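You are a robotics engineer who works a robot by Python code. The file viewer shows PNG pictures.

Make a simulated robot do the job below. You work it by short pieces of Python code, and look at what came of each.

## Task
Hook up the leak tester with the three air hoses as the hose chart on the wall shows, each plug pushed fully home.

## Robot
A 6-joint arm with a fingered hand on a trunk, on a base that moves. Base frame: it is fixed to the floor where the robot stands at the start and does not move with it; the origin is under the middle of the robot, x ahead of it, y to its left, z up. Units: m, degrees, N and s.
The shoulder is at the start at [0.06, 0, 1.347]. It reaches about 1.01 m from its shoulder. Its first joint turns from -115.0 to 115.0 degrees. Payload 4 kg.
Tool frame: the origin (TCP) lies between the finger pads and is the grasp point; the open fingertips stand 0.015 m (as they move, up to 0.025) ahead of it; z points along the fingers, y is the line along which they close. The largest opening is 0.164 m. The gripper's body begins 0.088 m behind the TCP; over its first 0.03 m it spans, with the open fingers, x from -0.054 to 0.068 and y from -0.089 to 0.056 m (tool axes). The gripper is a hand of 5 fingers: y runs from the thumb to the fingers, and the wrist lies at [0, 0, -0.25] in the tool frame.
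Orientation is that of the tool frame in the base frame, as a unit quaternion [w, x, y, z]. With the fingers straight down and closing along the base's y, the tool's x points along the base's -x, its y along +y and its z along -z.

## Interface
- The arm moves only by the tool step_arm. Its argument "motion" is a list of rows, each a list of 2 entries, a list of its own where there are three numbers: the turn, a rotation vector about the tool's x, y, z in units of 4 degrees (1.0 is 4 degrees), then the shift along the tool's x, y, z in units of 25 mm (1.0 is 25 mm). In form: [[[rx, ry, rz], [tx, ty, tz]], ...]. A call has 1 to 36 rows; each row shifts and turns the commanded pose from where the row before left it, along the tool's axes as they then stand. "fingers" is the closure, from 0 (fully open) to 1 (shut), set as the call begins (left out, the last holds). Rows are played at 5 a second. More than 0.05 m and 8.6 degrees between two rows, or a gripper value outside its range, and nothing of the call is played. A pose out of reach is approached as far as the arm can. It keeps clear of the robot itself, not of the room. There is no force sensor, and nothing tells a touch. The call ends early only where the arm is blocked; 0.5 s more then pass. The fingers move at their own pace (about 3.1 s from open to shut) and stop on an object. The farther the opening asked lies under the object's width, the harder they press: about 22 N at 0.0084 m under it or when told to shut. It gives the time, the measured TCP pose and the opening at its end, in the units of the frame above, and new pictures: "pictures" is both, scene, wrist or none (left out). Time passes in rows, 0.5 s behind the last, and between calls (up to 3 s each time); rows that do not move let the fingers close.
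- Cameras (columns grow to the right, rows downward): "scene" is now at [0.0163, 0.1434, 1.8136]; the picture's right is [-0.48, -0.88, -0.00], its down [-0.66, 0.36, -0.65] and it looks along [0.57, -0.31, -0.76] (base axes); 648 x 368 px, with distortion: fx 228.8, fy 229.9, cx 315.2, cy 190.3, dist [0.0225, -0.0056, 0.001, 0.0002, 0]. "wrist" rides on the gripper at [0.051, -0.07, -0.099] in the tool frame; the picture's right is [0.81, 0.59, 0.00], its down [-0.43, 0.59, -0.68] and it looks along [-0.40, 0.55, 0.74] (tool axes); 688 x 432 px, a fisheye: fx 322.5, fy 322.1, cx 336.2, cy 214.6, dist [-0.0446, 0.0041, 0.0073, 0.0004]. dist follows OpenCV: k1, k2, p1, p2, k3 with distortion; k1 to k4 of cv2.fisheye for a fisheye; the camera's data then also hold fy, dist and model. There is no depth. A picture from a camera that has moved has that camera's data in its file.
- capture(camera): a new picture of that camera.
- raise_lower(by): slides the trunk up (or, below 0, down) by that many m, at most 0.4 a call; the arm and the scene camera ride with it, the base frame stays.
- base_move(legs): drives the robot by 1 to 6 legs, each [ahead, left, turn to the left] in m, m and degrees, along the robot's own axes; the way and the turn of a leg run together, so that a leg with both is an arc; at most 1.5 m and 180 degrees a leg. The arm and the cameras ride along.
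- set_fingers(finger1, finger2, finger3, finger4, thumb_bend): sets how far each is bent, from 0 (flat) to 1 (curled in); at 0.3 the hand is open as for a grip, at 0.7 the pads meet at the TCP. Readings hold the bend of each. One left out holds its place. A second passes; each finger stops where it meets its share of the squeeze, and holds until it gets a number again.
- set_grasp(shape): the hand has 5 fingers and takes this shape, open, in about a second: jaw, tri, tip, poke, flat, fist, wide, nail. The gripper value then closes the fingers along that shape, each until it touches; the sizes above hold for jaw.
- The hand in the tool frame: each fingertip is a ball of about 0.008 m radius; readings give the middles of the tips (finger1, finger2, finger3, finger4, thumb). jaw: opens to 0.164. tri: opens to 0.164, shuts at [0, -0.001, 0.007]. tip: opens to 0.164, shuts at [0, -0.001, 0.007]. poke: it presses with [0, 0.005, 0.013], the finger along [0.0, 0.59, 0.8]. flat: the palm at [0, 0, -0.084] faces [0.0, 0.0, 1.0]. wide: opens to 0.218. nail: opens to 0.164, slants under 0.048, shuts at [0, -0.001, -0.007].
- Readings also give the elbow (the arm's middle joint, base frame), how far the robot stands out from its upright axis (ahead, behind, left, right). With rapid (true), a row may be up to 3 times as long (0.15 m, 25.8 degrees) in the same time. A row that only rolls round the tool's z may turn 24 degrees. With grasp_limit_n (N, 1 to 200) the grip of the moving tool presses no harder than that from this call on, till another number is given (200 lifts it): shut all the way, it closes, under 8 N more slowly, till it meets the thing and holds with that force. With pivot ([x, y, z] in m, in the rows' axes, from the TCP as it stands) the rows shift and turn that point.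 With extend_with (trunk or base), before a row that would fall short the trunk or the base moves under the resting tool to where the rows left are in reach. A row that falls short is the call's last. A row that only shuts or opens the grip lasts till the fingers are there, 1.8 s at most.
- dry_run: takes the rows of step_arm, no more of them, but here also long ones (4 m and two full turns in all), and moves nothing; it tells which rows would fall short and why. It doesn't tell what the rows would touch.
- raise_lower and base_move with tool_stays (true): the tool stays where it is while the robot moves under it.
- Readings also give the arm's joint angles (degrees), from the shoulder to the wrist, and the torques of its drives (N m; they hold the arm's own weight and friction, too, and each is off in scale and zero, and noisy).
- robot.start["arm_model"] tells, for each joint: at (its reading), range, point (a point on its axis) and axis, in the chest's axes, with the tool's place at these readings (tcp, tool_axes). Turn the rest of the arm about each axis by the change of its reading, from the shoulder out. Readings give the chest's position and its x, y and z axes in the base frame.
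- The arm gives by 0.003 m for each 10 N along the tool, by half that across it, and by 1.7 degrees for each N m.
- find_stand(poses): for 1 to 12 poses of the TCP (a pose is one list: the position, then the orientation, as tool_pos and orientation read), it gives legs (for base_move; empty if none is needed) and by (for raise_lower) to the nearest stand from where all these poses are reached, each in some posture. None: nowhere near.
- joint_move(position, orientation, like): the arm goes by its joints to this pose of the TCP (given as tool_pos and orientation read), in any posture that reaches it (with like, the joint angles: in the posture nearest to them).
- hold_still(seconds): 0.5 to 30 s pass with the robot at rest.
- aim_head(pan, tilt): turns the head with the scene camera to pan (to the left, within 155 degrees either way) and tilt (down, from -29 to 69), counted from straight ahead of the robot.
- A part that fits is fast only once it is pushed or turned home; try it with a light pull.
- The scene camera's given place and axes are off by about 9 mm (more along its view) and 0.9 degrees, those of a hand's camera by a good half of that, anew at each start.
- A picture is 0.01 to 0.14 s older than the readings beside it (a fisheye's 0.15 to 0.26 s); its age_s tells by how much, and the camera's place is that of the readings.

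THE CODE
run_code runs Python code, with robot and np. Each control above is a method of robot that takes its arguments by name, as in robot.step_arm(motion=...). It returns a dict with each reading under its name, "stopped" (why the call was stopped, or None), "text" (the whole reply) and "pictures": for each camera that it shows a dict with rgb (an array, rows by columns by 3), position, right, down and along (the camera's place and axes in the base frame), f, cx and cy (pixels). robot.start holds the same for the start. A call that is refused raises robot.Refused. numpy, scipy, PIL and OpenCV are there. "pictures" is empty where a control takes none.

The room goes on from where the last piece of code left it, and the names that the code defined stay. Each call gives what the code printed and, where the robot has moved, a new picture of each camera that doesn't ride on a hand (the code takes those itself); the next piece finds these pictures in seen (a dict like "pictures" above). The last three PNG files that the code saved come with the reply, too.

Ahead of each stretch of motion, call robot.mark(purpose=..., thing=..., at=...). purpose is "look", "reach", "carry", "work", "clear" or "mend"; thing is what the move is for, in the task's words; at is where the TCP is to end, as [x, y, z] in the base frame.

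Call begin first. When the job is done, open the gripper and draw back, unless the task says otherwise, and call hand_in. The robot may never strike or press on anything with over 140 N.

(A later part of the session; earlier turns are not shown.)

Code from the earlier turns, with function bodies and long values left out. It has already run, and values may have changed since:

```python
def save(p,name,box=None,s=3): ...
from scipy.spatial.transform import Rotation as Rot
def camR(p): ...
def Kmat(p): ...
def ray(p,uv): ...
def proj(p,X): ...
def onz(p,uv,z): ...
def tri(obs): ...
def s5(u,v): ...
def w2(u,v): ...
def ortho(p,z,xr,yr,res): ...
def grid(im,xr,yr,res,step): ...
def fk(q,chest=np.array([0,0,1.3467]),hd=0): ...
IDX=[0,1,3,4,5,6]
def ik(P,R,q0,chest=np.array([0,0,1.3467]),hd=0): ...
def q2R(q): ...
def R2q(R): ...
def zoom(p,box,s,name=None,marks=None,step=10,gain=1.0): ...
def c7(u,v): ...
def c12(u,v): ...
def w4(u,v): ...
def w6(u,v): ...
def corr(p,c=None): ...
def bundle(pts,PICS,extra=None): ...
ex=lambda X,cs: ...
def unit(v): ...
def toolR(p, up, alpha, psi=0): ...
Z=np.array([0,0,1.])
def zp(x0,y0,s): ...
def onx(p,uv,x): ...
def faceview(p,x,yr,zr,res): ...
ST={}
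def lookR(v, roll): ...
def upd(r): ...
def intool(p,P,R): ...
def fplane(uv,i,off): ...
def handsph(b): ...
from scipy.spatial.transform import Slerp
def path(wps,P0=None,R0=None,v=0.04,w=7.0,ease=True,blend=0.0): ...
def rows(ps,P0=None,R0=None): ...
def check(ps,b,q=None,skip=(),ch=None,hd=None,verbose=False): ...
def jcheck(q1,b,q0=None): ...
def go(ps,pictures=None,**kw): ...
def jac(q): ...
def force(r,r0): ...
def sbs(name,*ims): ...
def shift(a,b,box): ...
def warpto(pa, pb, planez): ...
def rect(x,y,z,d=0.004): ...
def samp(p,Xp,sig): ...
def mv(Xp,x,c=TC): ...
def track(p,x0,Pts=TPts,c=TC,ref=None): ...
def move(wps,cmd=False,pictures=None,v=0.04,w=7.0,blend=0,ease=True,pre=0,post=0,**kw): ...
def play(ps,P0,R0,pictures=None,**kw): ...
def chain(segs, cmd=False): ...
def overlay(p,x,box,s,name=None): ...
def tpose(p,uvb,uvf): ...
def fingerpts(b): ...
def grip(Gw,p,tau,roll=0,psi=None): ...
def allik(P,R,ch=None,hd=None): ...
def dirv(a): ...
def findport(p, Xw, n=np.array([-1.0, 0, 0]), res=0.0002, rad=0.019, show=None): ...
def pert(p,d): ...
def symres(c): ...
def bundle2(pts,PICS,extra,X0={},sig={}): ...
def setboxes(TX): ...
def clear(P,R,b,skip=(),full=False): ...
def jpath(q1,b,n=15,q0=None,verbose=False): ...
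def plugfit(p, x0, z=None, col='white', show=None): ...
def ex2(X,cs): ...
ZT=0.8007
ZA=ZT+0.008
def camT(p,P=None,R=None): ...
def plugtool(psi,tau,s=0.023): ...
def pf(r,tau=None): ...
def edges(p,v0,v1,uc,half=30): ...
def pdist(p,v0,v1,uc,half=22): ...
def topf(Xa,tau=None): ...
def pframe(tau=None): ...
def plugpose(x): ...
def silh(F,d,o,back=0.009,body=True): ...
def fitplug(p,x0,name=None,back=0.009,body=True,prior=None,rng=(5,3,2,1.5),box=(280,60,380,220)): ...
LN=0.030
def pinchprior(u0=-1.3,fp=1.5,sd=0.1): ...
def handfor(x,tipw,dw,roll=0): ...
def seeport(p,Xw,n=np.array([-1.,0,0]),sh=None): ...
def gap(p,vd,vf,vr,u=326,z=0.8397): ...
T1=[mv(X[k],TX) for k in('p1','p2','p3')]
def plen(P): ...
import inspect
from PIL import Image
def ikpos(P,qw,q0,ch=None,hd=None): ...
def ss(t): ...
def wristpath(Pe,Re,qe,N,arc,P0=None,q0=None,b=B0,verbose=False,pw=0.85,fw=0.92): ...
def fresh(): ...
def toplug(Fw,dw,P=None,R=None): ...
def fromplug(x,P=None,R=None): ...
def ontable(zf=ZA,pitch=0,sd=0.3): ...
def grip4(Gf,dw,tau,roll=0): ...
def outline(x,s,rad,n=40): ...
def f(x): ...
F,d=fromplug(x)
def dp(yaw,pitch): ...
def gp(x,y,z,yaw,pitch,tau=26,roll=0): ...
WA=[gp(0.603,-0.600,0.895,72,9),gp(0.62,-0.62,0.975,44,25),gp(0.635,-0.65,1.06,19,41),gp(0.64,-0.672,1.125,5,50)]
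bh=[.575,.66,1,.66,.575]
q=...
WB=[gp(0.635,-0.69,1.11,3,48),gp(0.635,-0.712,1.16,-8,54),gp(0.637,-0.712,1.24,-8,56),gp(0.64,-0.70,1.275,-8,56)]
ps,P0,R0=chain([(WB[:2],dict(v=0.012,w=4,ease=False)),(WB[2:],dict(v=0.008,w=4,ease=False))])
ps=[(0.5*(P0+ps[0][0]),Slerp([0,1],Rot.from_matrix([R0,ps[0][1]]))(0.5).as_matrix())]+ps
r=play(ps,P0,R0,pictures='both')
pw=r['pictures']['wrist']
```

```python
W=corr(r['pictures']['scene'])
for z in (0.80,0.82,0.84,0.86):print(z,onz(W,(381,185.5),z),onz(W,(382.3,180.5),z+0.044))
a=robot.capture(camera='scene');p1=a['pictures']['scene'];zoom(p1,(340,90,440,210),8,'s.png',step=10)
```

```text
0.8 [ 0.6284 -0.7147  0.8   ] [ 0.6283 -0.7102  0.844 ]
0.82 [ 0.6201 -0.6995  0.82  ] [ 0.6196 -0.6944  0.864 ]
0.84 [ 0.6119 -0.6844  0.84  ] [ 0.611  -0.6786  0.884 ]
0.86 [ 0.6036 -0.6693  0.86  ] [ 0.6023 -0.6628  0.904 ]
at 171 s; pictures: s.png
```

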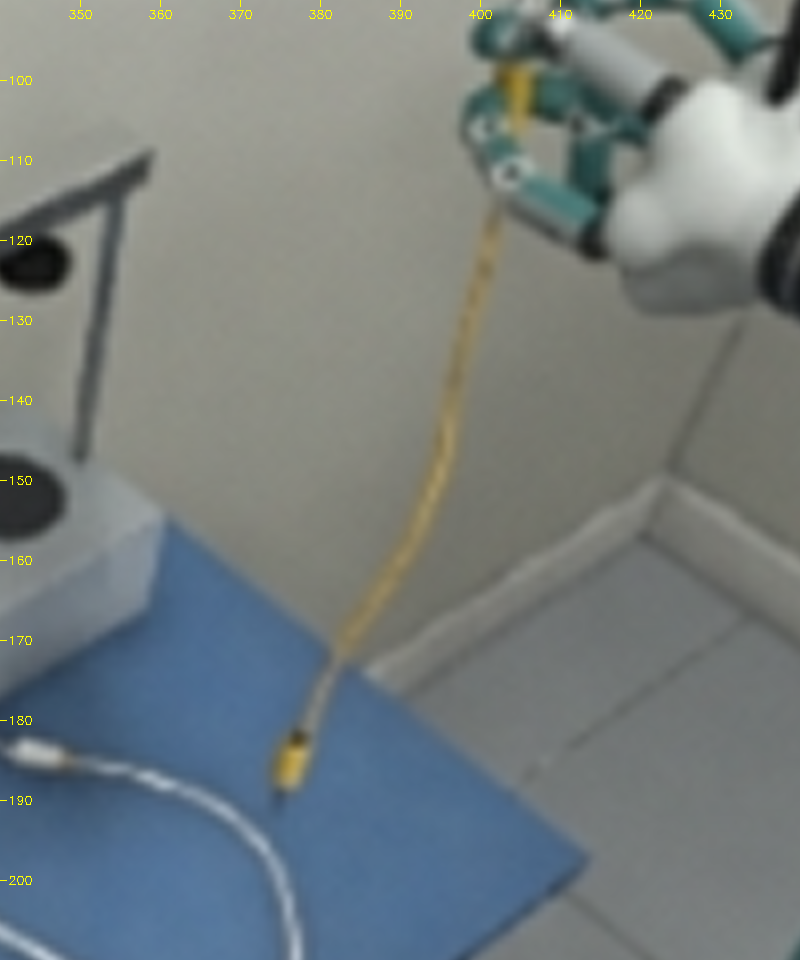

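```python
p,P_,R_=fresh()
x,_=fitplug(p,[14,1,-4,4,18],'z.png',prior=pinchprior(),back=0.006,box=(280,80,380,230));XP=x
dT=dirv(-6.1);print(T1)
for dz in (0,0.065,0.12):
  for roll in (0,10,15,20,25):
    P,R=handfor(XP,np.array(T1[2])-0.012*dT,dT,roll);P2,R2=handfor(XP,np.array(T1[2])+0.008*dT,dT,roll)
    print(dz,roll,[list(map(int,q[IDX])) for q in allik(P,R,ch=ST['ch']+[0,0,dz])],[clear(P2,R2,[f,.66,1,.66,f]) for f in(.575,.62,.64)])
```

```text
plug f,l,u,yaw,pitch [14.1  0.4 -2.1  4.1 18.4] sd [0.2 0.  0.5 0.2 1.3] tip [42.4  2.4  7.4] rms 7.7
[array([ 0.5936, -0.103 ,  0.8393]), array([ 0.5865, -0.1627,  0.8393]), array([ 0.5794, -0.2225,  0.8394])]
0 0 [[-13, 50, 146, -8, -40, 142]] [(-0.0063, 'tlow', 'f1'), (-0.0018, 'tlow', 'f1'), (0.0005, 'tlow', 'f1')]
0 10 [[-3, 51, 144, 151, 40, -27], [-3, 51, 144, -29, -40, 153]] [(-0.0069, 'tlow', 'f1'), (-0.0025, 'tlow', 'f1'), (-0.0006, 'tlow', 'f1')]
0 15 [[2, 52, 143, 140, 40, -21], [2, 52, 143, -40, -40, 159]] [(-0.0073, 'tlow', 'f1'), (-0.0028, 'tlow', 'f1'), (-0.0006, 'tlow', 'f1')]
0 20 [[6, 53, 141, 130, 41, -14], [6, 53, 141, -50, -41, 166]] [(-0.0078, 'tlow', 'f1'), (-0.0031, 'tlow', 'f1'), (-0.0015, 'tlow', 'f1')]
0 25 [[10, 55, 139, 120, 42, -8], [10, 55, 139, -60, -42, 172]] [(-0.0069, 'tlow', 'f1'), (-0.0028, 'tlow', 'f1'), (-0.001, 'tlow', 'f1')]
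0.065 0 [[-13, 63, 138, -7, -46, 141]] [(-0.0063, 'tlow', 'f1'), (-0.0018, 'tlow', 'f1'), (0.0005, 'tlow', 'f1')]
0.065 10 [[-3, 64, 136, 153, 44, -30], [-3, 64, 136, -27, -44, 150]] [(-0.0069, 'tlow', 'f1'), (-0.0025, 'tlow', 'f1'), (-0.0006, 'tlow', 'f1')]
0.065 15 [[2, 65, 135, 144, 44, -25], [2, 65, 135, -36, -44, 155]] [(-0.0073, 'tlow', 'f1'), (-0.0028, 'tlow', 'f1'), (-0.0006, 'tlow', 'f1')]
0.065 20 [[6, 66, 133, 134, 44, -19], [6, 66, 133, -46, -44, 161]] [(-0.0078, 'tlow', 'f1'), (-0.0031, 'tlow', 'f1'), (-0.0015, 'tlow', 'f1')]
0.065 25 [[10, 67, 131, 124, 44, -13], [10, 67, 131, -56, -44, 167]] [(-0.0069, 'tlow', 'f1'), (-0.0028, 'tlow', 'f1'), (-0.001, 'tlow', 'f1')]
0.12 0 [[-13, 73, 130, -7, -48, 141]] [(-0.0063, 'tlow', 'f1'), (-0.0018, 'tlow', 'f1'), (0.0005, 'tlow', 'f1')]
0.12 10 [[-3, 74, 129, 154, 47, -32], [-3, 74, 129, -26, -47, 148]] [(-0.0069, 'tlow', 'f1'), (-0.0025, 'tlow', 'f1'), (-0.0006, 'tlow', 'f1')]
0.12 15 [[2, 74, 127, 145, 46, -27], [2, 75, 127, -35, -46, 153]] [(-0.0073, 'tlow', 'f1'), (-0.0028, 'tlow', 'f1'), (-0.0006, 'tlow', 'f1')]
0.12 20 [[6, 75, 125, 135, 45, -21], [6, 75, 125, -45, -45, 159]] [(-0.0078, 'tlow', 'f1'), (-0.0031, 'tlow', 'f1'), (-0.0015, 'tlow', 'f1')]
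0.12 25 [[10, 77, 123, 126, 45, -15], [10, 77, 123, -54, -45, 165]] [(-0.0069, 'tlow', 'f1'), (-0.0028, 'tlow', 'f1'), (-0.001, 'tlow', 'f1')]
at 174 s; pictures: z.png
```

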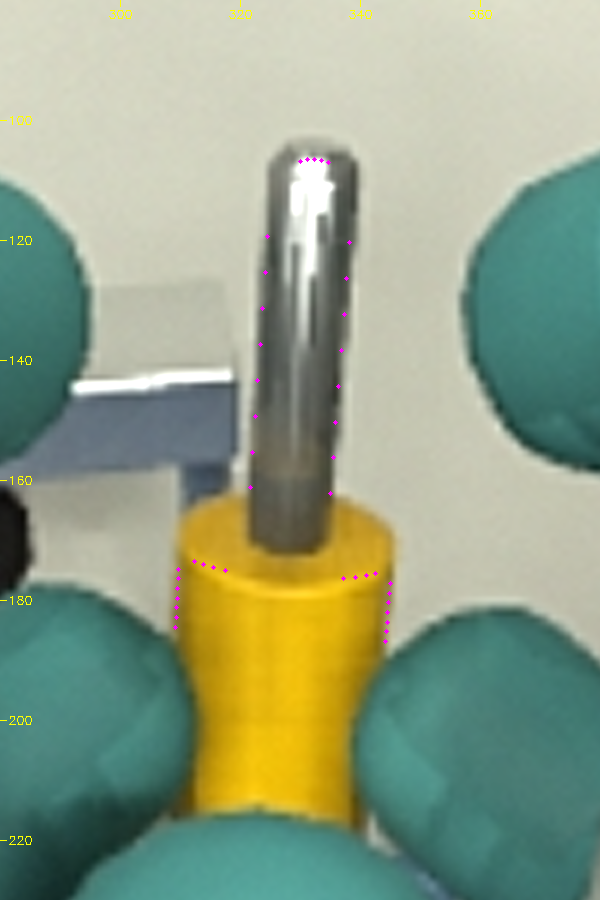

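```python
x,_=fitplug(p,[12.5,0.5,5.8,4,33],'z.png',prior=pinchprior(),back=0.006,box=(280,80,380,230),rng=(3,2,1.5))
WC=[gp(0.70,-0.53,1.335,-3,56),gp(0.77,-0.375,1.305,5,56)]
WD=[gp(0.766,-0.37,1.262,5,56),gp(0.70,-0.37,1.225,7,48),gp(0.60,-0.37,1.125,10,24),gp(0.54,-0.355,0.99,17,17),gp(0.522,-0.33,0.86,20,17)]
ch2=ST['ch']+[0,0,0.065];q=ST['q']
ps=path(WC+WD,ST['P']+[0,0,0.065],ST['R'],v=0.02,w=5,blend=2);check(ps,bh,ch=ch2)
for w in WC+WD+[grip([0.52,-0.325,ZA],dirv(20),43)]:
    q,e=ik(*w,q,ch2,ST['hd']);print(q.round(0),round(e,1),clear(*w,bh))
```

```text
plug f,l,u,yaw,pitch [12.7  0.4  1.9  4.2 16.2] sd [0.  0.1 0.1 0.3 0.6] tip [41.5  2.5 10.3] rms 1.8
n 46 ikerr 0.0 dq 4 qend [ 29.  67.   0. 129. 120.  49. -56.] clear (0.0372, 'tlow', 'th', 45)
[ 30.  18.   0. 125. 117.  61.  -3.] 0.0 (0.239, 'bar', 'f4')
[ 10.  18.   0. 132. 132.  60. -13.] 0.0 (0.1757, 'bar', 'f2')
[ 10.  24.   0. 132. 135.  64. -19.] 0.0 (0.1407, 'bar', 'f2')
[ 17.  20.   0. 139. 124.  61. -18.] 0.0 (0.1649, 'bar', 'f2')
[ 23.  19.   0. 144. 107.  43. -14.] 0.0 (0.133, 'tank', 'f4')
[ 28.  41.   0. 140. 111.  44. -39.] 0.0 (0.0837, 'tup', 'th')
[ 29.  67.   0. 129. 120.  49. -56.] 0.0 (0.0372, 'tlow', 'th')
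[ 29.  76.   0. 122. 122.  51. -59.] 0.0 (-0.0004, 'table', 'f2')
at 174 s; pictures: z.png
```

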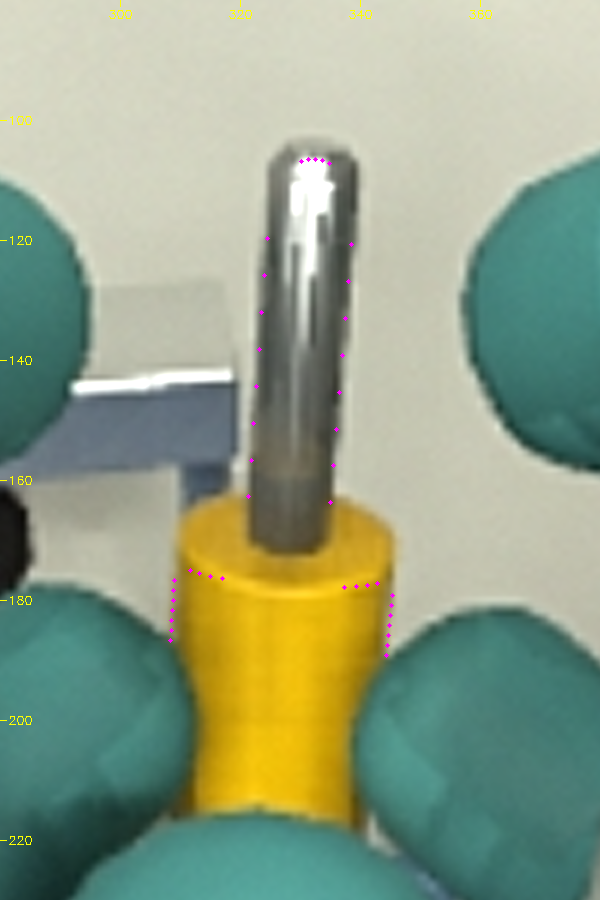

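```python
WD=[gp(0.766,-0.37,1.262,5,56),gp(0.705,-0.37,1.225,7,48),gp(0.615,-0.37,1.12,10,22),gp(0.545,-0.355,0.99,17,17),gp(0.524,-0.33,0.865,20,17)]
robot.mark(purpose='carry',thing='yellow hose',at=WD[-1][0].tolist())
r=upd(robot.raise_lower(by=0.065));print(ST['P'],ST['ch'])
P0,R0=ST['P'].copy(),ST['R'].copy()
N=20;sl=Slerp([0,1],Rot.from_matrix([R0,WC[1][1]]));ps=[]
for i in range(1,N+1):
    t=i/N;s=t-np.sin(2*np.pi*t)/(2*np.pi);P=P0+(WC[1][0]-P0)*s;P[2]=P0[2]+(WC[1][0][2]-P0[2])*ss((t-0.5)/0.5);ps.append((P,sl(s).as_matrix()))
ps+=path(WD[:1],*ps[-1],v=0.011,ease=False)
ps+=path(WD[1:],*ps[-1],v=0.022,w=5,blend=2)
check(ps,bh)
r=play(ps,P0,R0,pictures='both');pf(r,26)
pw=r['pictures']['wrist'];Image.fromarray(pw['rgb']).resize((1376,864),Image.LANCZOS).save('w.png')
zoom(r['pictures']['scene'],(230,130,430,310),5.5,'s.png',step=10)
```

```text
[ 0.6356 -0.6982  1.3453] [ 0.1506 -0.1492  1.3444]
n 47 ikerr 0.0 dq 4 qend [ 28.  65.   0. 130. 120.  49. -56.] clear (0.0357, 'tlow', 'th', 46)
t 186.4 stop None P [ 0.5207 -0.3283  0.8748] err mm [-2.4  2.   1.3] deg [ 0.1  0.1 -0.1] q [ 28.7  65.2   0.  130.6 120.2  49.3 -56. ] 
   tq [-0.4, -18.19, -0.31, 1.07, -0.19, 0.85, -0.19] bend [0.57, 0.67, 1.0, 0.66, 0.57] w 0.0257
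bend [0.57, 0.67, 1.0, 0.66, 0.57] sep 25.6 | f,l,u mm: f2 [-0.5 11.9 -1.4] f4 [  1.9 -13.6  -0.7] f1 [29.4 20.  15.6] th [ 30.2 -20.9  14.4]
at 186 s; pictures: scene, w.png, s.png
```

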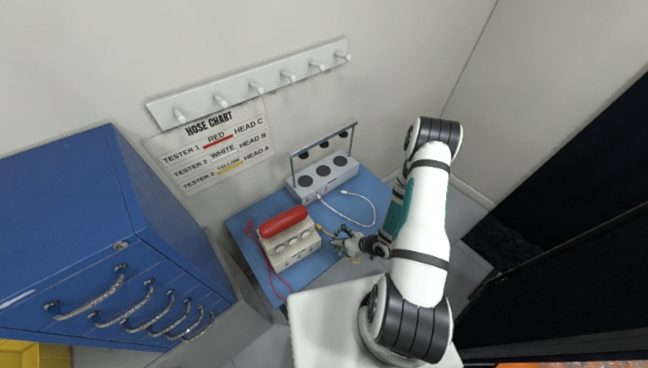

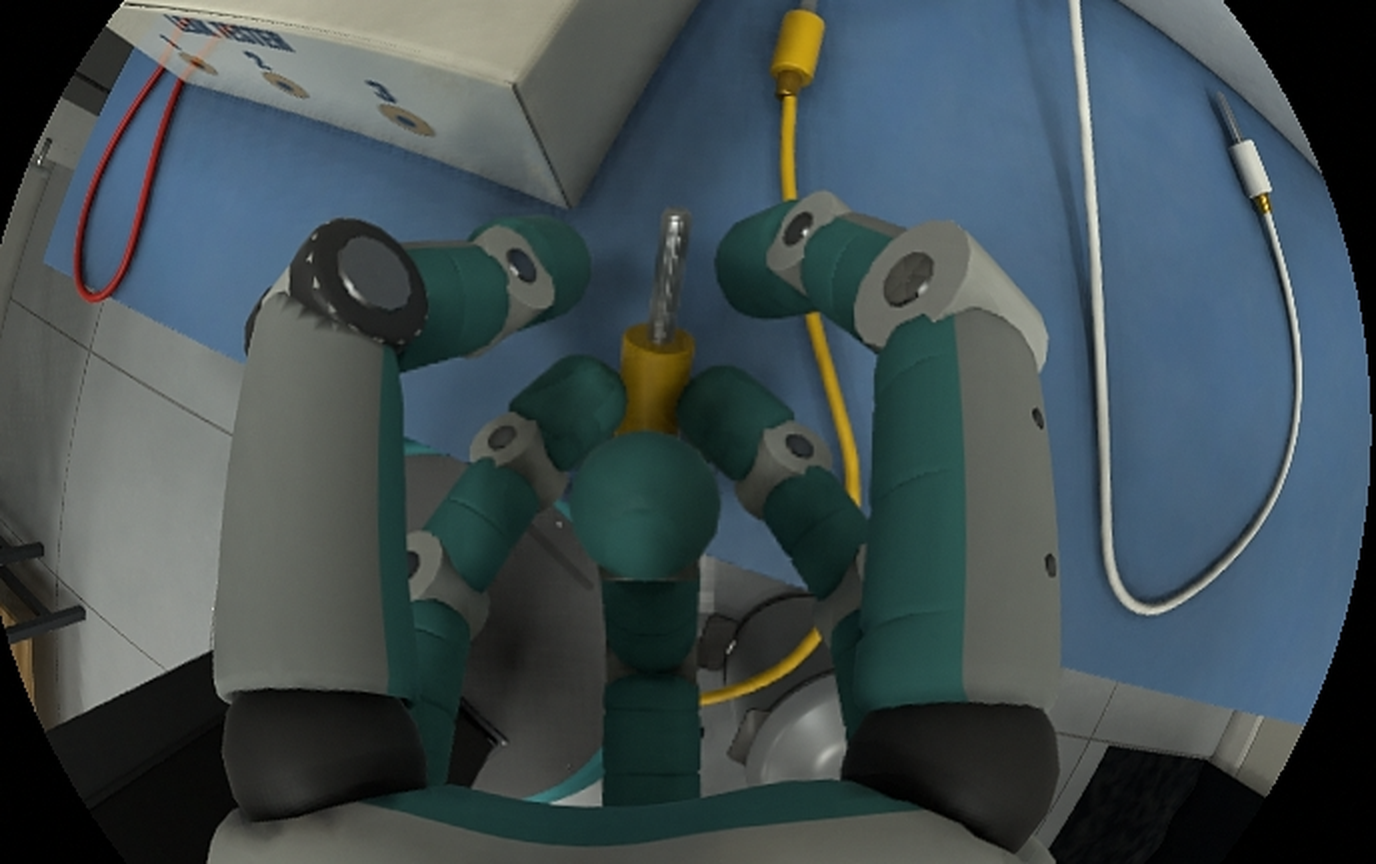

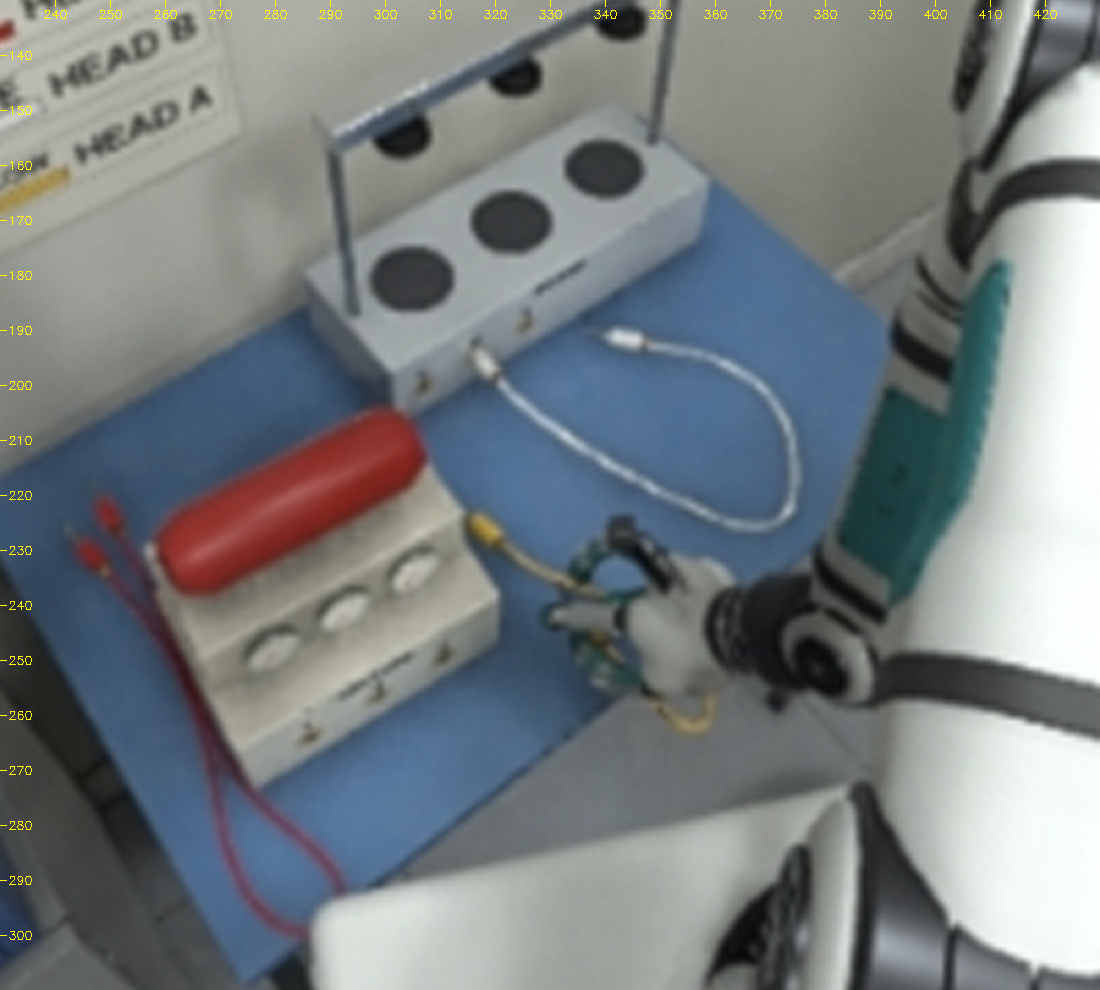

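```python
W=corr(pw)
for n,u,z in [('front',(806,18),ZA),('rear',(792,76),ZA),('ferr',(789,96),ZA),('h',(789,190),ZT+.003),('h',(812,320),ZT+.003),('h',(840,420),ZT+.003),('h',(853,500),ZT+.003),('edge',(705,555),ZT),('edge',(810,592),ZT),('corner',(572,207),ZT)]:print(n,onz(W,np.array(u)/2,z))
P,R=grip([0.527,-0.318,ZA+0.001],dirv(20),43);print(clear(P,R,bh,full=True))
```

```text
front [ 0.6796 -0.327   0.8087]
rear [ 0.65   -0.3297  0.8087]
ferr [ 0.6411 -0.3312  0.8087]
h [ 0.6075 -0.3422  0.8037]
h [ 0.567  -0.3635  0.8037]
h [ 0.5395 -0.3832  0.8037]
h [ 0.5164 -0.3968  0.8037]
edge [ 0.4829 -0.3573  0.8007]
edge [ 0.4823 -0.3954  0.8007]
corner [ 0.5769 -0.2753  0.8007]
{'table': (0.0006, 'f2'), 'tlow': (0.0265, 'th')}
at 186 s; pictures: none, as the robot has not moved
```

```python
G2=np.array([0.6796,-0.327,ZA+0.001])-0.02*dirv(5)
for yaw in (-10,0,10,20,30):
  for roll in (0,8,15):
    P,R=grip(G2,dirv(yaw),43,roll)
    print(yaw,roll,[clear(P,R,[f,.645,1,.645,f],skip=('table',)) for f in(.6,.66)],[list(map(int,q[IDX])) for q in allik(P,R)][:1])
```

```text
-10 0 [(-0.0169, 'tlow', 'f4'), (-0.0169, 'tlow', 'f4')] [[-2, 74, 117, -12, -54, 141]]
-10 8 [(-0.0128, 'tlow', 'f4'), (-0.0128, 'tlow', 'f4')] [[3, 74, 116, -23, -53, 150]]
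-10 15 [(-0.0085, 'tlow', 'f4'), (-0.0085, 'tlow', 'f4')] [[7, 75, 114, 147, 52, -21]]
0 0 [(-0.01, 'tlow', 'f4'), (-0.01, 'tlow', 'f4')] [[3, 74, 116, -25, -51, 138]]
0 8 [(-0.0059, 'tlow', 'f4'), (-0.0059, 'tlow', 'f4')] [[7, 74, 114, 143, 49, -31]]
0 15 [(-0.0016, 'tlow', 'f4'), (-0.0016, 'tlow', 'f4')] [[11, 75, 111, 133, 49, -20]]
10 0 [(-0.0017, 'tlow', 'f4'), (-0.0017, 'tlow', 'f4')] [[8, 74, 113, -39, -48, 138]]
10 8 [(0.0022, 'tlow', 'f4'), (0.0022, 'tlow', 'f4')] [[11, 74, 110, 129, 46, -29]]
10 15 [(0.0064, 'tlow', 'f4'), (0.0064, 'tlow', 'f4')] [[13, 75, 107, 118, 46, -17]]
20 0 [(0.0007, 'tlow', 'th'), (0.0076, 'tlow', 'f4')] [[11, 74, 110, -53, -45, 140]]
20 8 [(0.0098, 'tlow', 'th'), (0.0113, 'tlow', 'f4')] [[13, 74, 106, 114, 44, -25]]
20 15 [(0.0152, 'tlow', 'f4'), (0.0152, 'tlow', 'f4')] [[15, 75, 103, 102, 45, -12]]
30 0 [(0.003, 'tlow', 'th'), (0.01, 'tlow', 'th')] [[13, 74, 106, 112, 43, -36]]
30 8 [(0.0112, 'tlow', 'th'), (0.0173, 'tlow', 'th')] [[14, 75, 102, 98, 43, -19]]
30 15 [(0.0145, 'tlow', 'th'), (0.0216, 'tlow', 'f4')] [[15, 76, 98, 87, 45, -5]]
at 186 s; pictures: none, as the robot has not moved
```

```python
Pt,Rt=grip([0.530,-0.318,ZA+0.0016],dirv(20),43)
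robot.mark(purpose='mend',thing='yellow plug: level it in the pinch',at=Pt.tolist())
ps,P0,R0=chain([([(Pt+[0,0,0.024],Rt)],dict(v=0.009,ease=False)),([(Pt,Rt)],dict(v=0.003,ease=False))])
r0=ST['r'];r=play(ps+[ps[-1]]*2,P0,R0,pictures='wrist');pf(r);print(force(r,r0))
pw=r['pictures']['wrist'];zoom(pw,(240,60,420,260),5,'z.png',step=20,gain=1.5)
```

```text
t 189.8 stop None P [ 0.5295 -0.3198  0.8191] err mm [ 0.4 -1.5  0.3] deg [-0.1 -0.1  0.5] q [ 26.1  74.9   0.  123.1 123.6  51.2 -58.3] 
   tq [-0.34, -16.73, -0.39, 0.93, 0.21, -0.02, -0.22] bend [0.57, 0.71, 1.0, 0.64, 0.57] w 0.0257
bend [0.57, 0.71, 1.0, 0.64, 0.57] sep 25.3 | f,l,u mm: f2 [0.1 7.5 4.1] f4 [  3.6 -17.2  -0.2] f1 [23.5 20.  23.5] th [ 24.7 -20.9  22.6]
[-0.3 -0.4 -5.2]
at 190 s; pictures: scene, z.png
```

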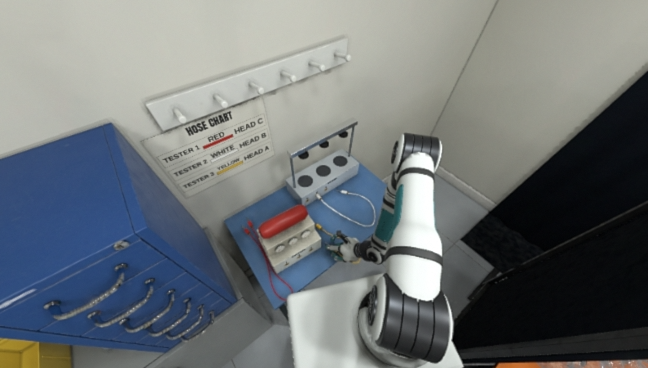

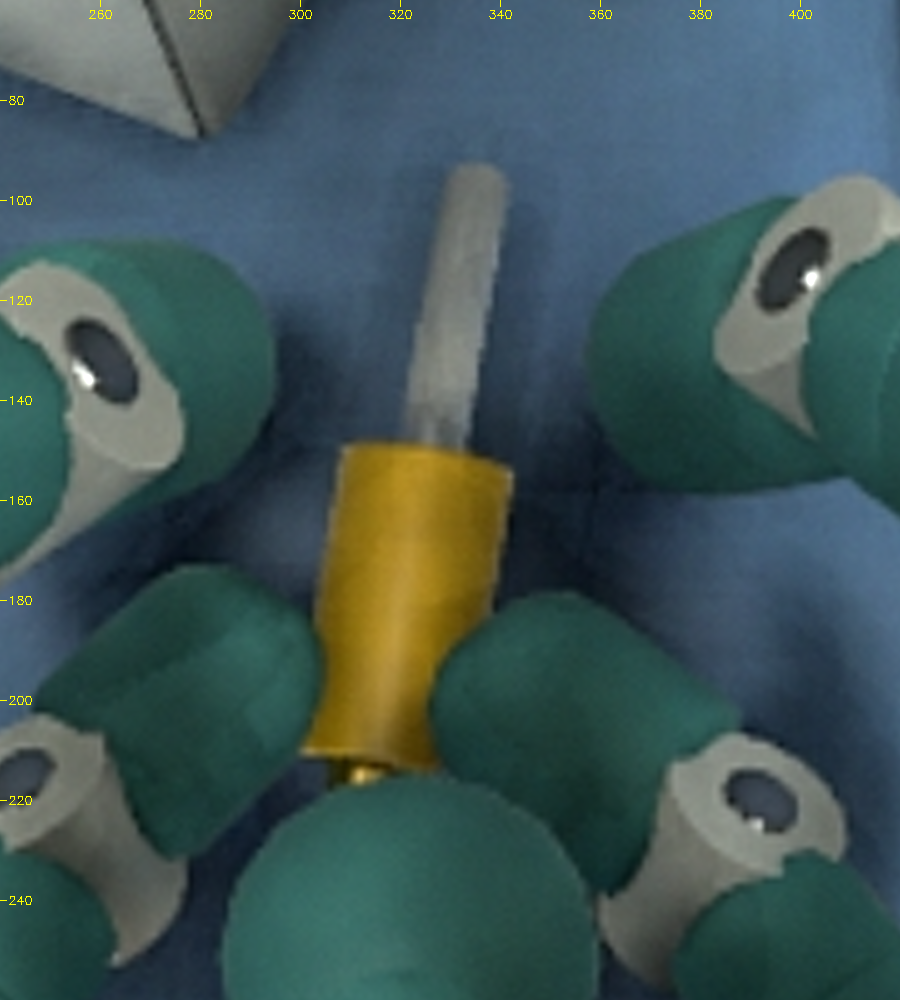

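```python
r=upd(robot.set_fingers(finger2=.635,finger4=.635));pf(r)
p,P_,R_=fresh();print(P_-ST['P'],force(r,r0))
x,_=fitplug(p,[21,-1.5,0,8,0],'z.png',prior=ontable(ZA,0),back=0.012,box=(270,70,390,235))
F1,d1=fromplug(x);print(F1,np.degrees(np.arctan2(d1[1],d1[0])))
```

```text
bend [0.57, 0.67, 1.0, 0.64, 0.57] sep 35.0 | f,l,u mm: f2 [-2.3 17.2  1.7] f4 [  2.7 -17.4   0.2] f1 [23.5 20.  23.5] th [ 24.7 -20.9  22.6]
[-0.0005  0.0017  0.0001] [-2.4 -1.6  2.1]
plug f,l,u,yaw,pitch [22.5  1.4 -1.3 10.   7.3] sd [0.1 0.  0.3 0.2 0.5] tip [51.8  6.6  2.5] rms 1.3
[ 0.5524 -0.3136  0.8087] 10.487383013254364
at 191 s; pictures: scene, z.png
```

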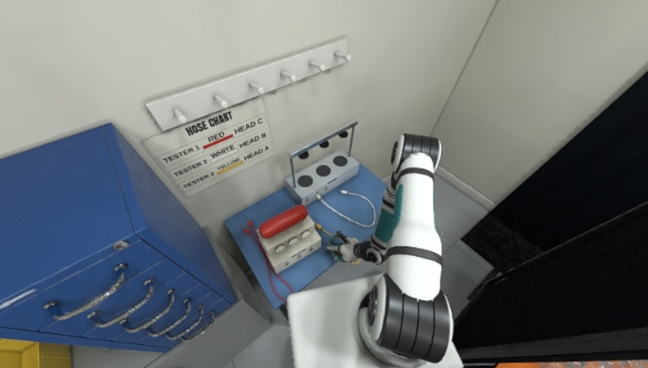

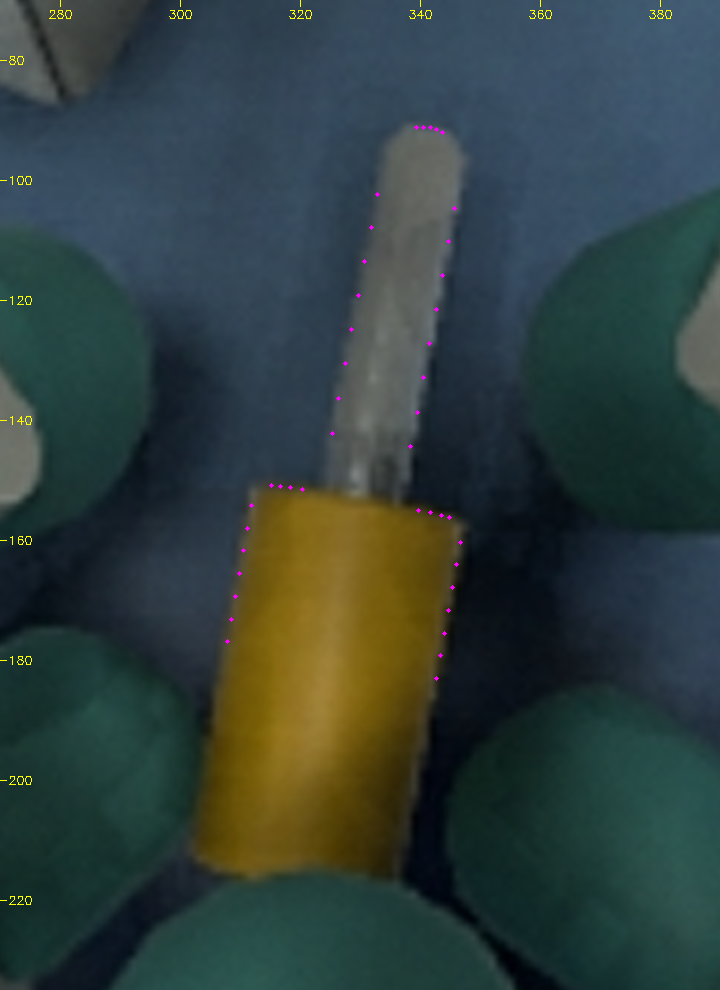

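```python
dY=dirv(11.5);Gw=np.array([F1[0],F1[1],ZA+0.0012])-0.0195*dY+[0,0.0006,0]
Pg,Rg=grip(Gw,dY,43);print(Pg-ST['P'],clear(Pg,Rg,bh,full=True),ik(Pg,Rg,ST['q'],ST['ch'],ST['hd'])[0])
robot.mark(purpose='mend',thing='yellow plug: pinch it evenly',at=Pg.tolist())
r=move([(Pg+[0,0,0.001],Rg),(Pg,Rg)],v=0.002,w=3,pictures='wrist');pf(r)
i1=zoom(r['pictures']['wrist'],(260,70,400,250),4,'z.png',step=20,gain=1.6)
```

```text
[ 0.0024  0.0034 -0.    ] {'table': (0.0008, 'f2'), 'tlow': (0.0189, 'th')} [ 22.6936  76.1547   0.     125.5148 135.2577  56.5259 -58.3623]
t 192.8 stop None P [ 0.5344 -0.3158  0.8186] err mm [2.  1.3 0.2] deg [ 0.1  0.  -0.1] q [ 22.4  76.    0.  125.7 135.5  56.6 -58.1] 
   tq [0.66, -17.24, -0.29, 2.16, -0.21, 0.33, -0.27] bend [0.57, 0.63, 1.0, 0.63, 0.57] w 0.0257
bend [0.57, 0.63, 1.0, 0.63, 0.57] sep 41.5 | f,l,u mm: f2 [-1.8 21.  -0.7] f4 [ -2.5 -20.5  -1.2] f1 [23.5 20.  23.5] th [ 24.7 -20.9  22.6]
at 193 s; pictures: scene, z.png
```

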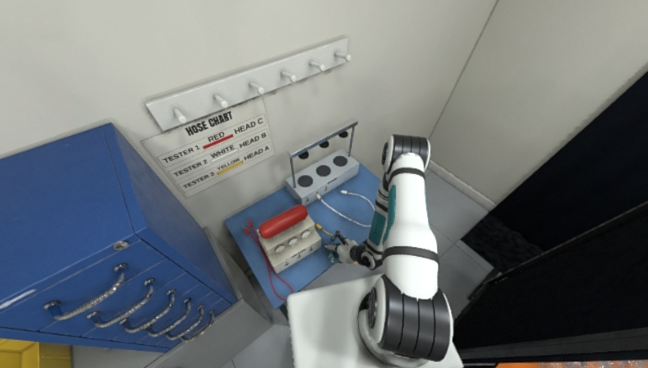

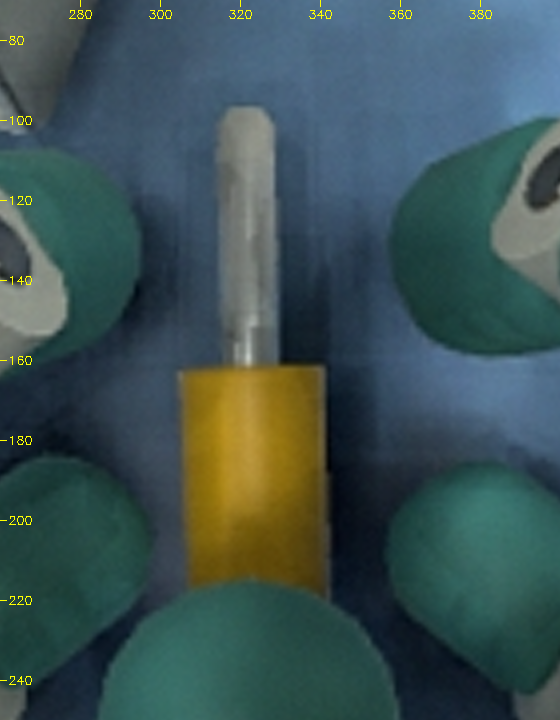

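```python
r=upd(robot.set_fingers(finger2=.684,finger4=.684));pf(r)
P0,R0=ST['P'].copy(),ST['R'].copy()
Pe,Re=grip([0.524,-0.300,0.836],dirv(6),43,6)
robot.mark(purpose='carry',thing='yellow plug to tester port 3',at=Pe.tolist())
ps,P0,R0=chain([([(P0+[0,0,0.004],R0)],dict(v=0.0015,ease=False)),([(Pe,Re)],dict(v=0.006,w=2.5,ease=False))]);check(ps,bh,skip=('table',))
r=play(ps,P0,R0,pictures='wrist');pf(r)
pw=r['pictures']['wrist']
x,_=fitplug(pw,[18,0,0,0,3],'z.png',prior=pinchprior(),back=0.009,box=(270,70,390,235));XP=x
```

```text
bend [0.57, 0.66, 1.0, 0.66, 0.57] sep 29.0 | f,l,u mm: f2 [ 0.8 14.4  0.3] f4 [  0.9 -14.6  -0.7] f1 [23.5 20.  23.5] th [ 24.7 -20.9  22.6]
n 8 ikerr 0.0 dq 1 qend [ 22.  73.   0. 131. 136.  58. -51.] clear (0.0175, 'tlow', 'th', 3)
t 196.2 stop None P [ 0.5216 -0.3009  0.8434] err mm [-1.6  0.1 -1. ] deg [-0.1 -0.2 -0. ] q [ 22.2  73.    0.  130.8 135.8  58.4 -51.4] 
   tq [-0.23, -18.15, -0.38, 2.59, -0.29, 1.0, -0.21] bend [0.57, 0.65, 1.0, 0.67, 0.57] w 0.0257
bend [0.57, 0.65, 1.0, 0.67, 0.57] sep 26.9 | f,l,u mm: f2 [ 1.6 14.9 -1.6] f4 [  1.4 -11.9   0.8] f1 [23.5 20.  23.5] th [ 24.7 -20.9  22.6]
plug f,l,u,yaw,pitch [20.8  0.6  0.5 -2.5  5.3] sd [0.  0.  0.1 0.2 0.2] tip [50.6 -0.7  3.2] rms 0.9
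at 196 s; pictures: scene, z.png
```

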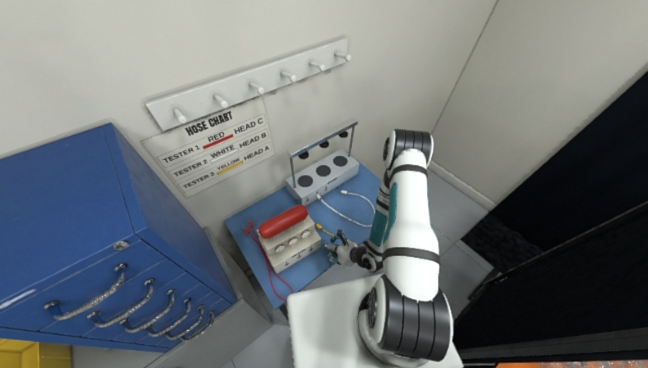

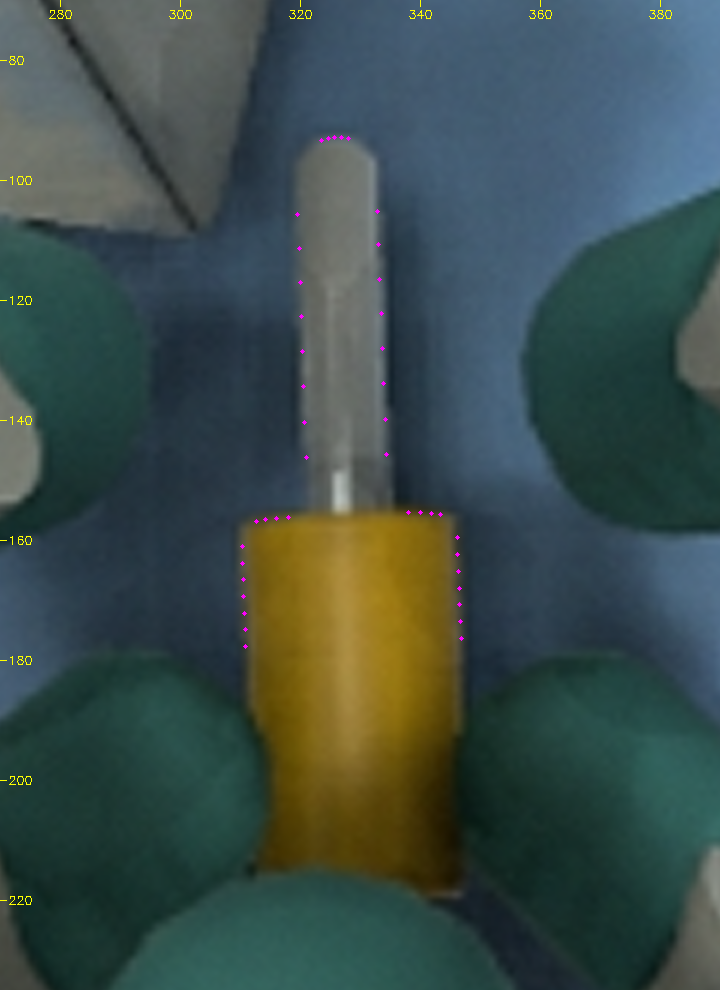

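```python
ROLL=19
tgt=np.array(T1[2]);Pa,Ra=handfor(XP,tgt-0.010*dT,dT,ROLL)
Pm,Rm=handfor(XP,np.array([0.561,-0.268,0.8395]),dirv(1),12)
ps,P0,R0=chain([([(Pm,Rm),(Pa,Ra)],dict(v=0.009,w=2.5,blend=1))]);check(ps,bh)
robot.mark(purpose='carry',thing='yellow plug to tester port 3',at=Pa.tolist())
r=play(ps+[ps[-1]],P0,R0,pictures='wrist');pf(r)
p,P_,R_=fresh();print(P_-ST['P'])
x,_=fitplug(p,XP,'z.png',prior=pinchprior(),back=0.009,box=(270,40,390,235));XP=x
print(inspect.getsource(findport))
uv,Xc=seeport(p,tgt,-dT,'p.png')
F,d=fromplug(XP);print('tip',F+d*LN,'dir',d,dT)
```

```text
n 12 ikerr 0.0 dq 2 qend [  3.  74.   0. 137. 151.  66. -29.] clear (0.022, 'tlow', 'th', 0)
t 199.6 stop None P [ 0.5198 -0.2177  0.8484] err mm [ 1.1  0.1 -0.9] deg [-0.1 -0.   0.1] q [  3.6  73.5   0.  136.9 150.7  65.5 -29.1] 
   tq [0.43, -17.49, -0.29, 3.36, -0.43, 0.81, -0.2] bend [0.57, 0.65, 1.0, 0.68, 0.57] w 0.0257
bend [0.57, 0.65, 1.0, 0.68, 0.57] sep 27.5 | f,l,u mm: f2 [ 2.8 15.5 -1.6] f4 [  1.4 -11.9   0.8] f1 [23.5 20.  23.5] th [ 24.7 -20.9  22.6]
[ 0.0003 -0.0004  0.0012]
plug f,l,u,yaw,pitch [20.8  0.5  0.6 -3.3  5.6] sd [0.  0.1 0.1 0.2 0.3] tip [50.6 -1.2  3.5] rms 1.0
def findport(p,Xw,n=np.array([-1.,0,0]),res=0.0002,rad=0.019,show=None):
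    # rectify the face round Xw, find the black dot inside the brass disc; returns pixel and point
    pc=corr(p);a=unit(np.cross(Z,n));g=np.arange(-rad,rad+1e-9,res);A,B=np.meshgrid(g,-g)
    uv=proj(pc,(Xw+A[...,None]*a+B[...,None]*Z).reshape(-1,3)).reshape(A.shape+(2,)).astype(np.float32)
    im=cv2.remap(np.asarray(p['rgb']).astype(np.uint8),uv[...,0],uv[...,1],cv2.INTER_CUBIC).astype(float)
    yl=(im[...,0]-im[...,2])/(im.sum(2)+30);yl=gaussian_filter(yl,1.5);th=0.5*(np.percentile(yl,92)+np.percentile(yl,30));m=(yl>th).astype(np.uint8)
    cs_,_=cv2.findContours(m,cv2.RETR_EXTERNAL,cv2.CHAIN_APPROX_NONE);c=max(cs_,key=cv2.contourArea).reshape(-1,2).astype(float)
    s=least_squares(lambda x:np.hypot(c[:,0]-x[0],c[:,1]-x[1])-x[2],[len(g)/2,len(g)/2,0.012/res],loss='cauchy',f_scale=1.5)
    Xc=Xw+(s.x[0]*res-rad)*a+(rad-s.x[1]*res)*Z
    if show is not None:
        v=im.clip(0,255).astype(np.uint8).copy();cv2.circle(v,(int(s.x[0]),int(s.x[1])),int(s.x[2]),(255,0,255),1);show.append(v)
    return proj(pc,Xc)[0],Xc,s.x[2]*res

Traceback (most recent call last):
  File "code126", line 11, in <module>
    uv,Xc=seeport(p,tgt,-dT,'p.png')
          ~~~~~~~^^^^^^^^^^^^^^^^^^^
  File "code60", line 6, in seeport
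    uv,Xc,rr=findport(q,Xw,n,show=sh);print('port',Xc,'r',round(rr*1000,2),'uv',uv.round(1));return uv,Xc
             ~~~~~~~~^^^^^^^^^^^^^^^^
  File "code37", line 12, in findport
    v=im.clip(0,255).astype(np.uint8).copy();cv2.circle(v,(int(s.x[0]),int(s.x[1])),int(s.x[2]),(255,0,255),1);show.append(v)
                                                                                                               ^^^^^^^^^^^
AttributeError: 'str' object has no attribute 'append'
at 200 s; pictures: scene, z.png
```

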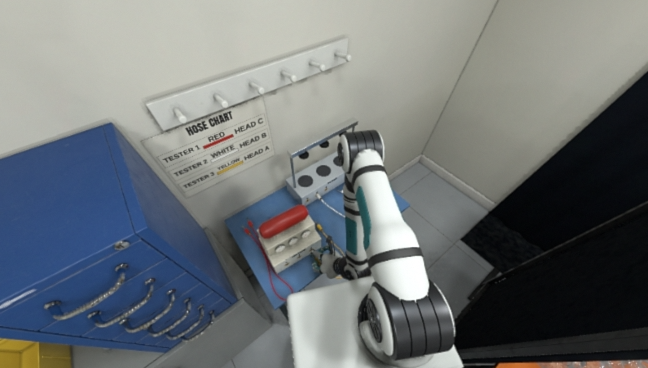

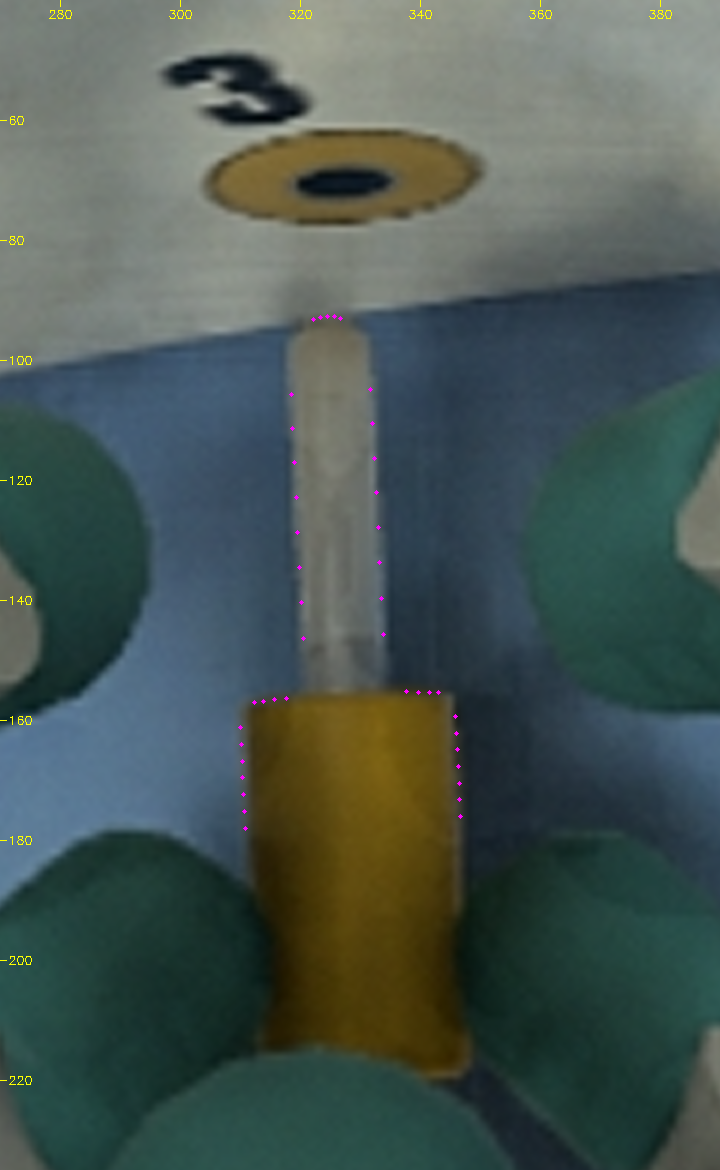

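```python
def aim(p,tgt,dw,XP,uv=None):
    sh=[]
    if uv is None:
        uv,Xc=seeport(p,np.array(tgt),-dw,sh);Image.fromarray(sh[0]).resize((570,570)).save('p.png')
    W=camT(p);Xz=onz(W,uv,tgt[2]);F,d=fromplug(XP);tip=F+d*LN;l=np.cross(dw,Z)
    print('port by height',Xz,'tip',tip,'| port-tip along,right,up mm',((Xz-tip)@np.array([dw,l,Z]).T*1000).round(1),'| plug yaw,pitch off',round(np.degrees(np.arcsin(d@l)),1),round(np.degrees(np.arcsin(d[2])),1))
    return Xz
Xz=aim(p,tgt,dT,XP);Xz2=aim(p,tgt,dT,XP,uv=(327.2,70.2))
W=camT(p);e1,e2=onz(W,(272,102.5),ZT),onz(W,(388,85.2),ZT);print(e1,e2,np.degrees(np.arctan2(*(e1-e2)[[1,0]]))-90)
nn=unit(np.cross(e2-e1,-Z));print('port dist from face foot',(Xz2-e1)@nn)
```

```text
port [ 0.579  -0.2257  0.8456] r 9.82 uv [327.   69.7]
port by height [ 0.5817 -0.2238  0.8394] tip [ 0.5706 -0.2209  0.839 ] | port-tip along,right,up mm [11.4  1.8  0.4] | plug yaw,pitch off -0.7 0.6
port by height [ 0.5814 -0.2238  0.8394] tip [ 0.5706 -0.2209  0.839 ] | port-tip along,right,up mm [11.1  1.8  0.4] | plug yaw,pitch off -0.7 0.6
[ 0.5866 -0.1735  0.8007] [ 0.5804 -0.2459  0.8007] -4.916407916071137
port dist from face foot -0.0008893907924438744
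at 200 s; pictures: p.png
```

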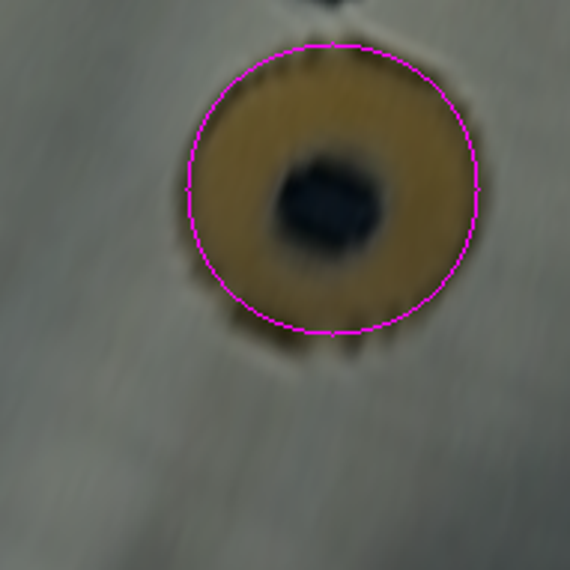

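```python
dT=dirv(-5.3);tgt=np.array([0.5815,-0.2237,0.8392])
Pa,Ra=handfor(XP,tgt-0.002*dT,dT,ROLL)
robot.mark(purpose='work',thing='yellow plug into tester port 3',at=(Pa+0.011*dT).tolist())
r=move([(Pa,Ra)],v=0.003,w=1,post=1,pictures='wrist')
p,P_,R_=fresh();print(P_-ST['P'])
x,_=fitplug(p,XP,'z.png',prior=pinchprior(),back=0.009,box=(280,60,380,180))
```

```text
t 200.9 stop None P [ 0.5299 -0.2216  0.8496] err mm [ 1.1 -1.2  0.4] deg [ 0.   0.1 -0.1] q [  3.   72.3   0.  136.1 150.4  63.5 -27.5] 
   tq [0.12, -17.8, -0.3, 3.27, -0.3, 0.92, -0.2] bend [0.57, 0.65, 1.0, 0.68, 0.57] w 0.0257
[-0.0011  0.0001 -0.0005]
plug f,l,u,yaw,pitch [20.8  0.6  1.3 -3.3  7.7] sd [0.  0.1 0.1 0.2 0.3] tip [50.5 -1.1  5.3] rms 1.2
at 201 s; pictures: scene, z.png
```

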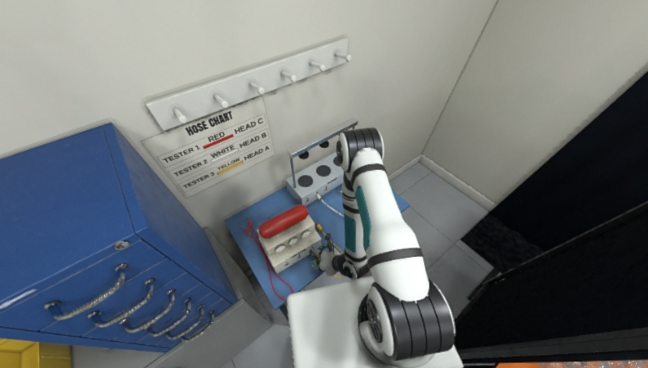

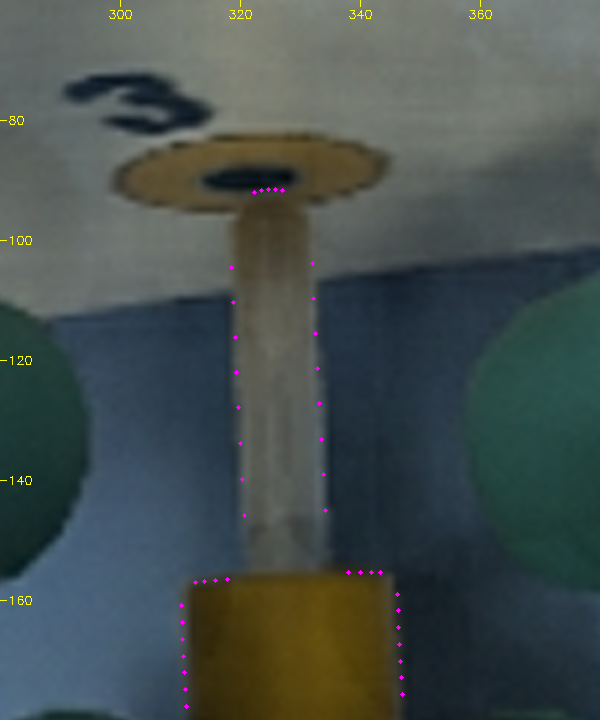

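```python
lT=np.cross(Z,dT);P0,R0=ST['Pc'],ST['Rc'];r0=ST['r']
Pm0=ST['P'].copy()
ps,P0,R0=chain([([(P0+0.0009*lT-0.0003*Z,R0)],dict(v=0.001,ease=False)),([(P0+0.0009*lT-0.0003*Z+0.0002*dT,R0)],dict(v=0.001,ease=False)),([(P0+0.0009*lT-0.0003*Z+0.0095*dT,R0)],dict(v=0.0014,ease=False))],cmd=True)
r=play(ps,P0,R0,pictures='wrist');pf(r);print(force(r,r0),(ST['P']-Pm0)@np.array([dT,lT,Z]).T*1000)
p,P_,R_=fresh();zoom(p,(270,70,390,235),6,'z.png',step=10,gain=1.5)
```

```text
t 203.1 stop None P [ 0.5386 -0.2224  0.849 ] err mm [ 0.2 -2.   0.1] deg [ 0.   0.1 -0.1] q [  1.6  71.6   0.  135.3 151.   62.5 -26. ] 
   tq [-0.11, -18.02, -0.34, 2.89, -0.22, 0.83, -0.13] bend [0.57, 0.65, 1.0, 0.68, 0.57] w 0.0257
bend [0.57, 0.65, 1.0, 0.68, 0.57] sep 27.5 | f,l,u mm: f2 [ 2.8 15.5 -1.6] f4 [  1.4 -11.9   0.8] f1 [23.5 20.  23.5] th [ 24.7 -20.9  22.6]
[ 0.8  0.2 -1.4] [ 8.7367  0.007  -0.6   ]
at 203 s; pictures: scene, z.png
```

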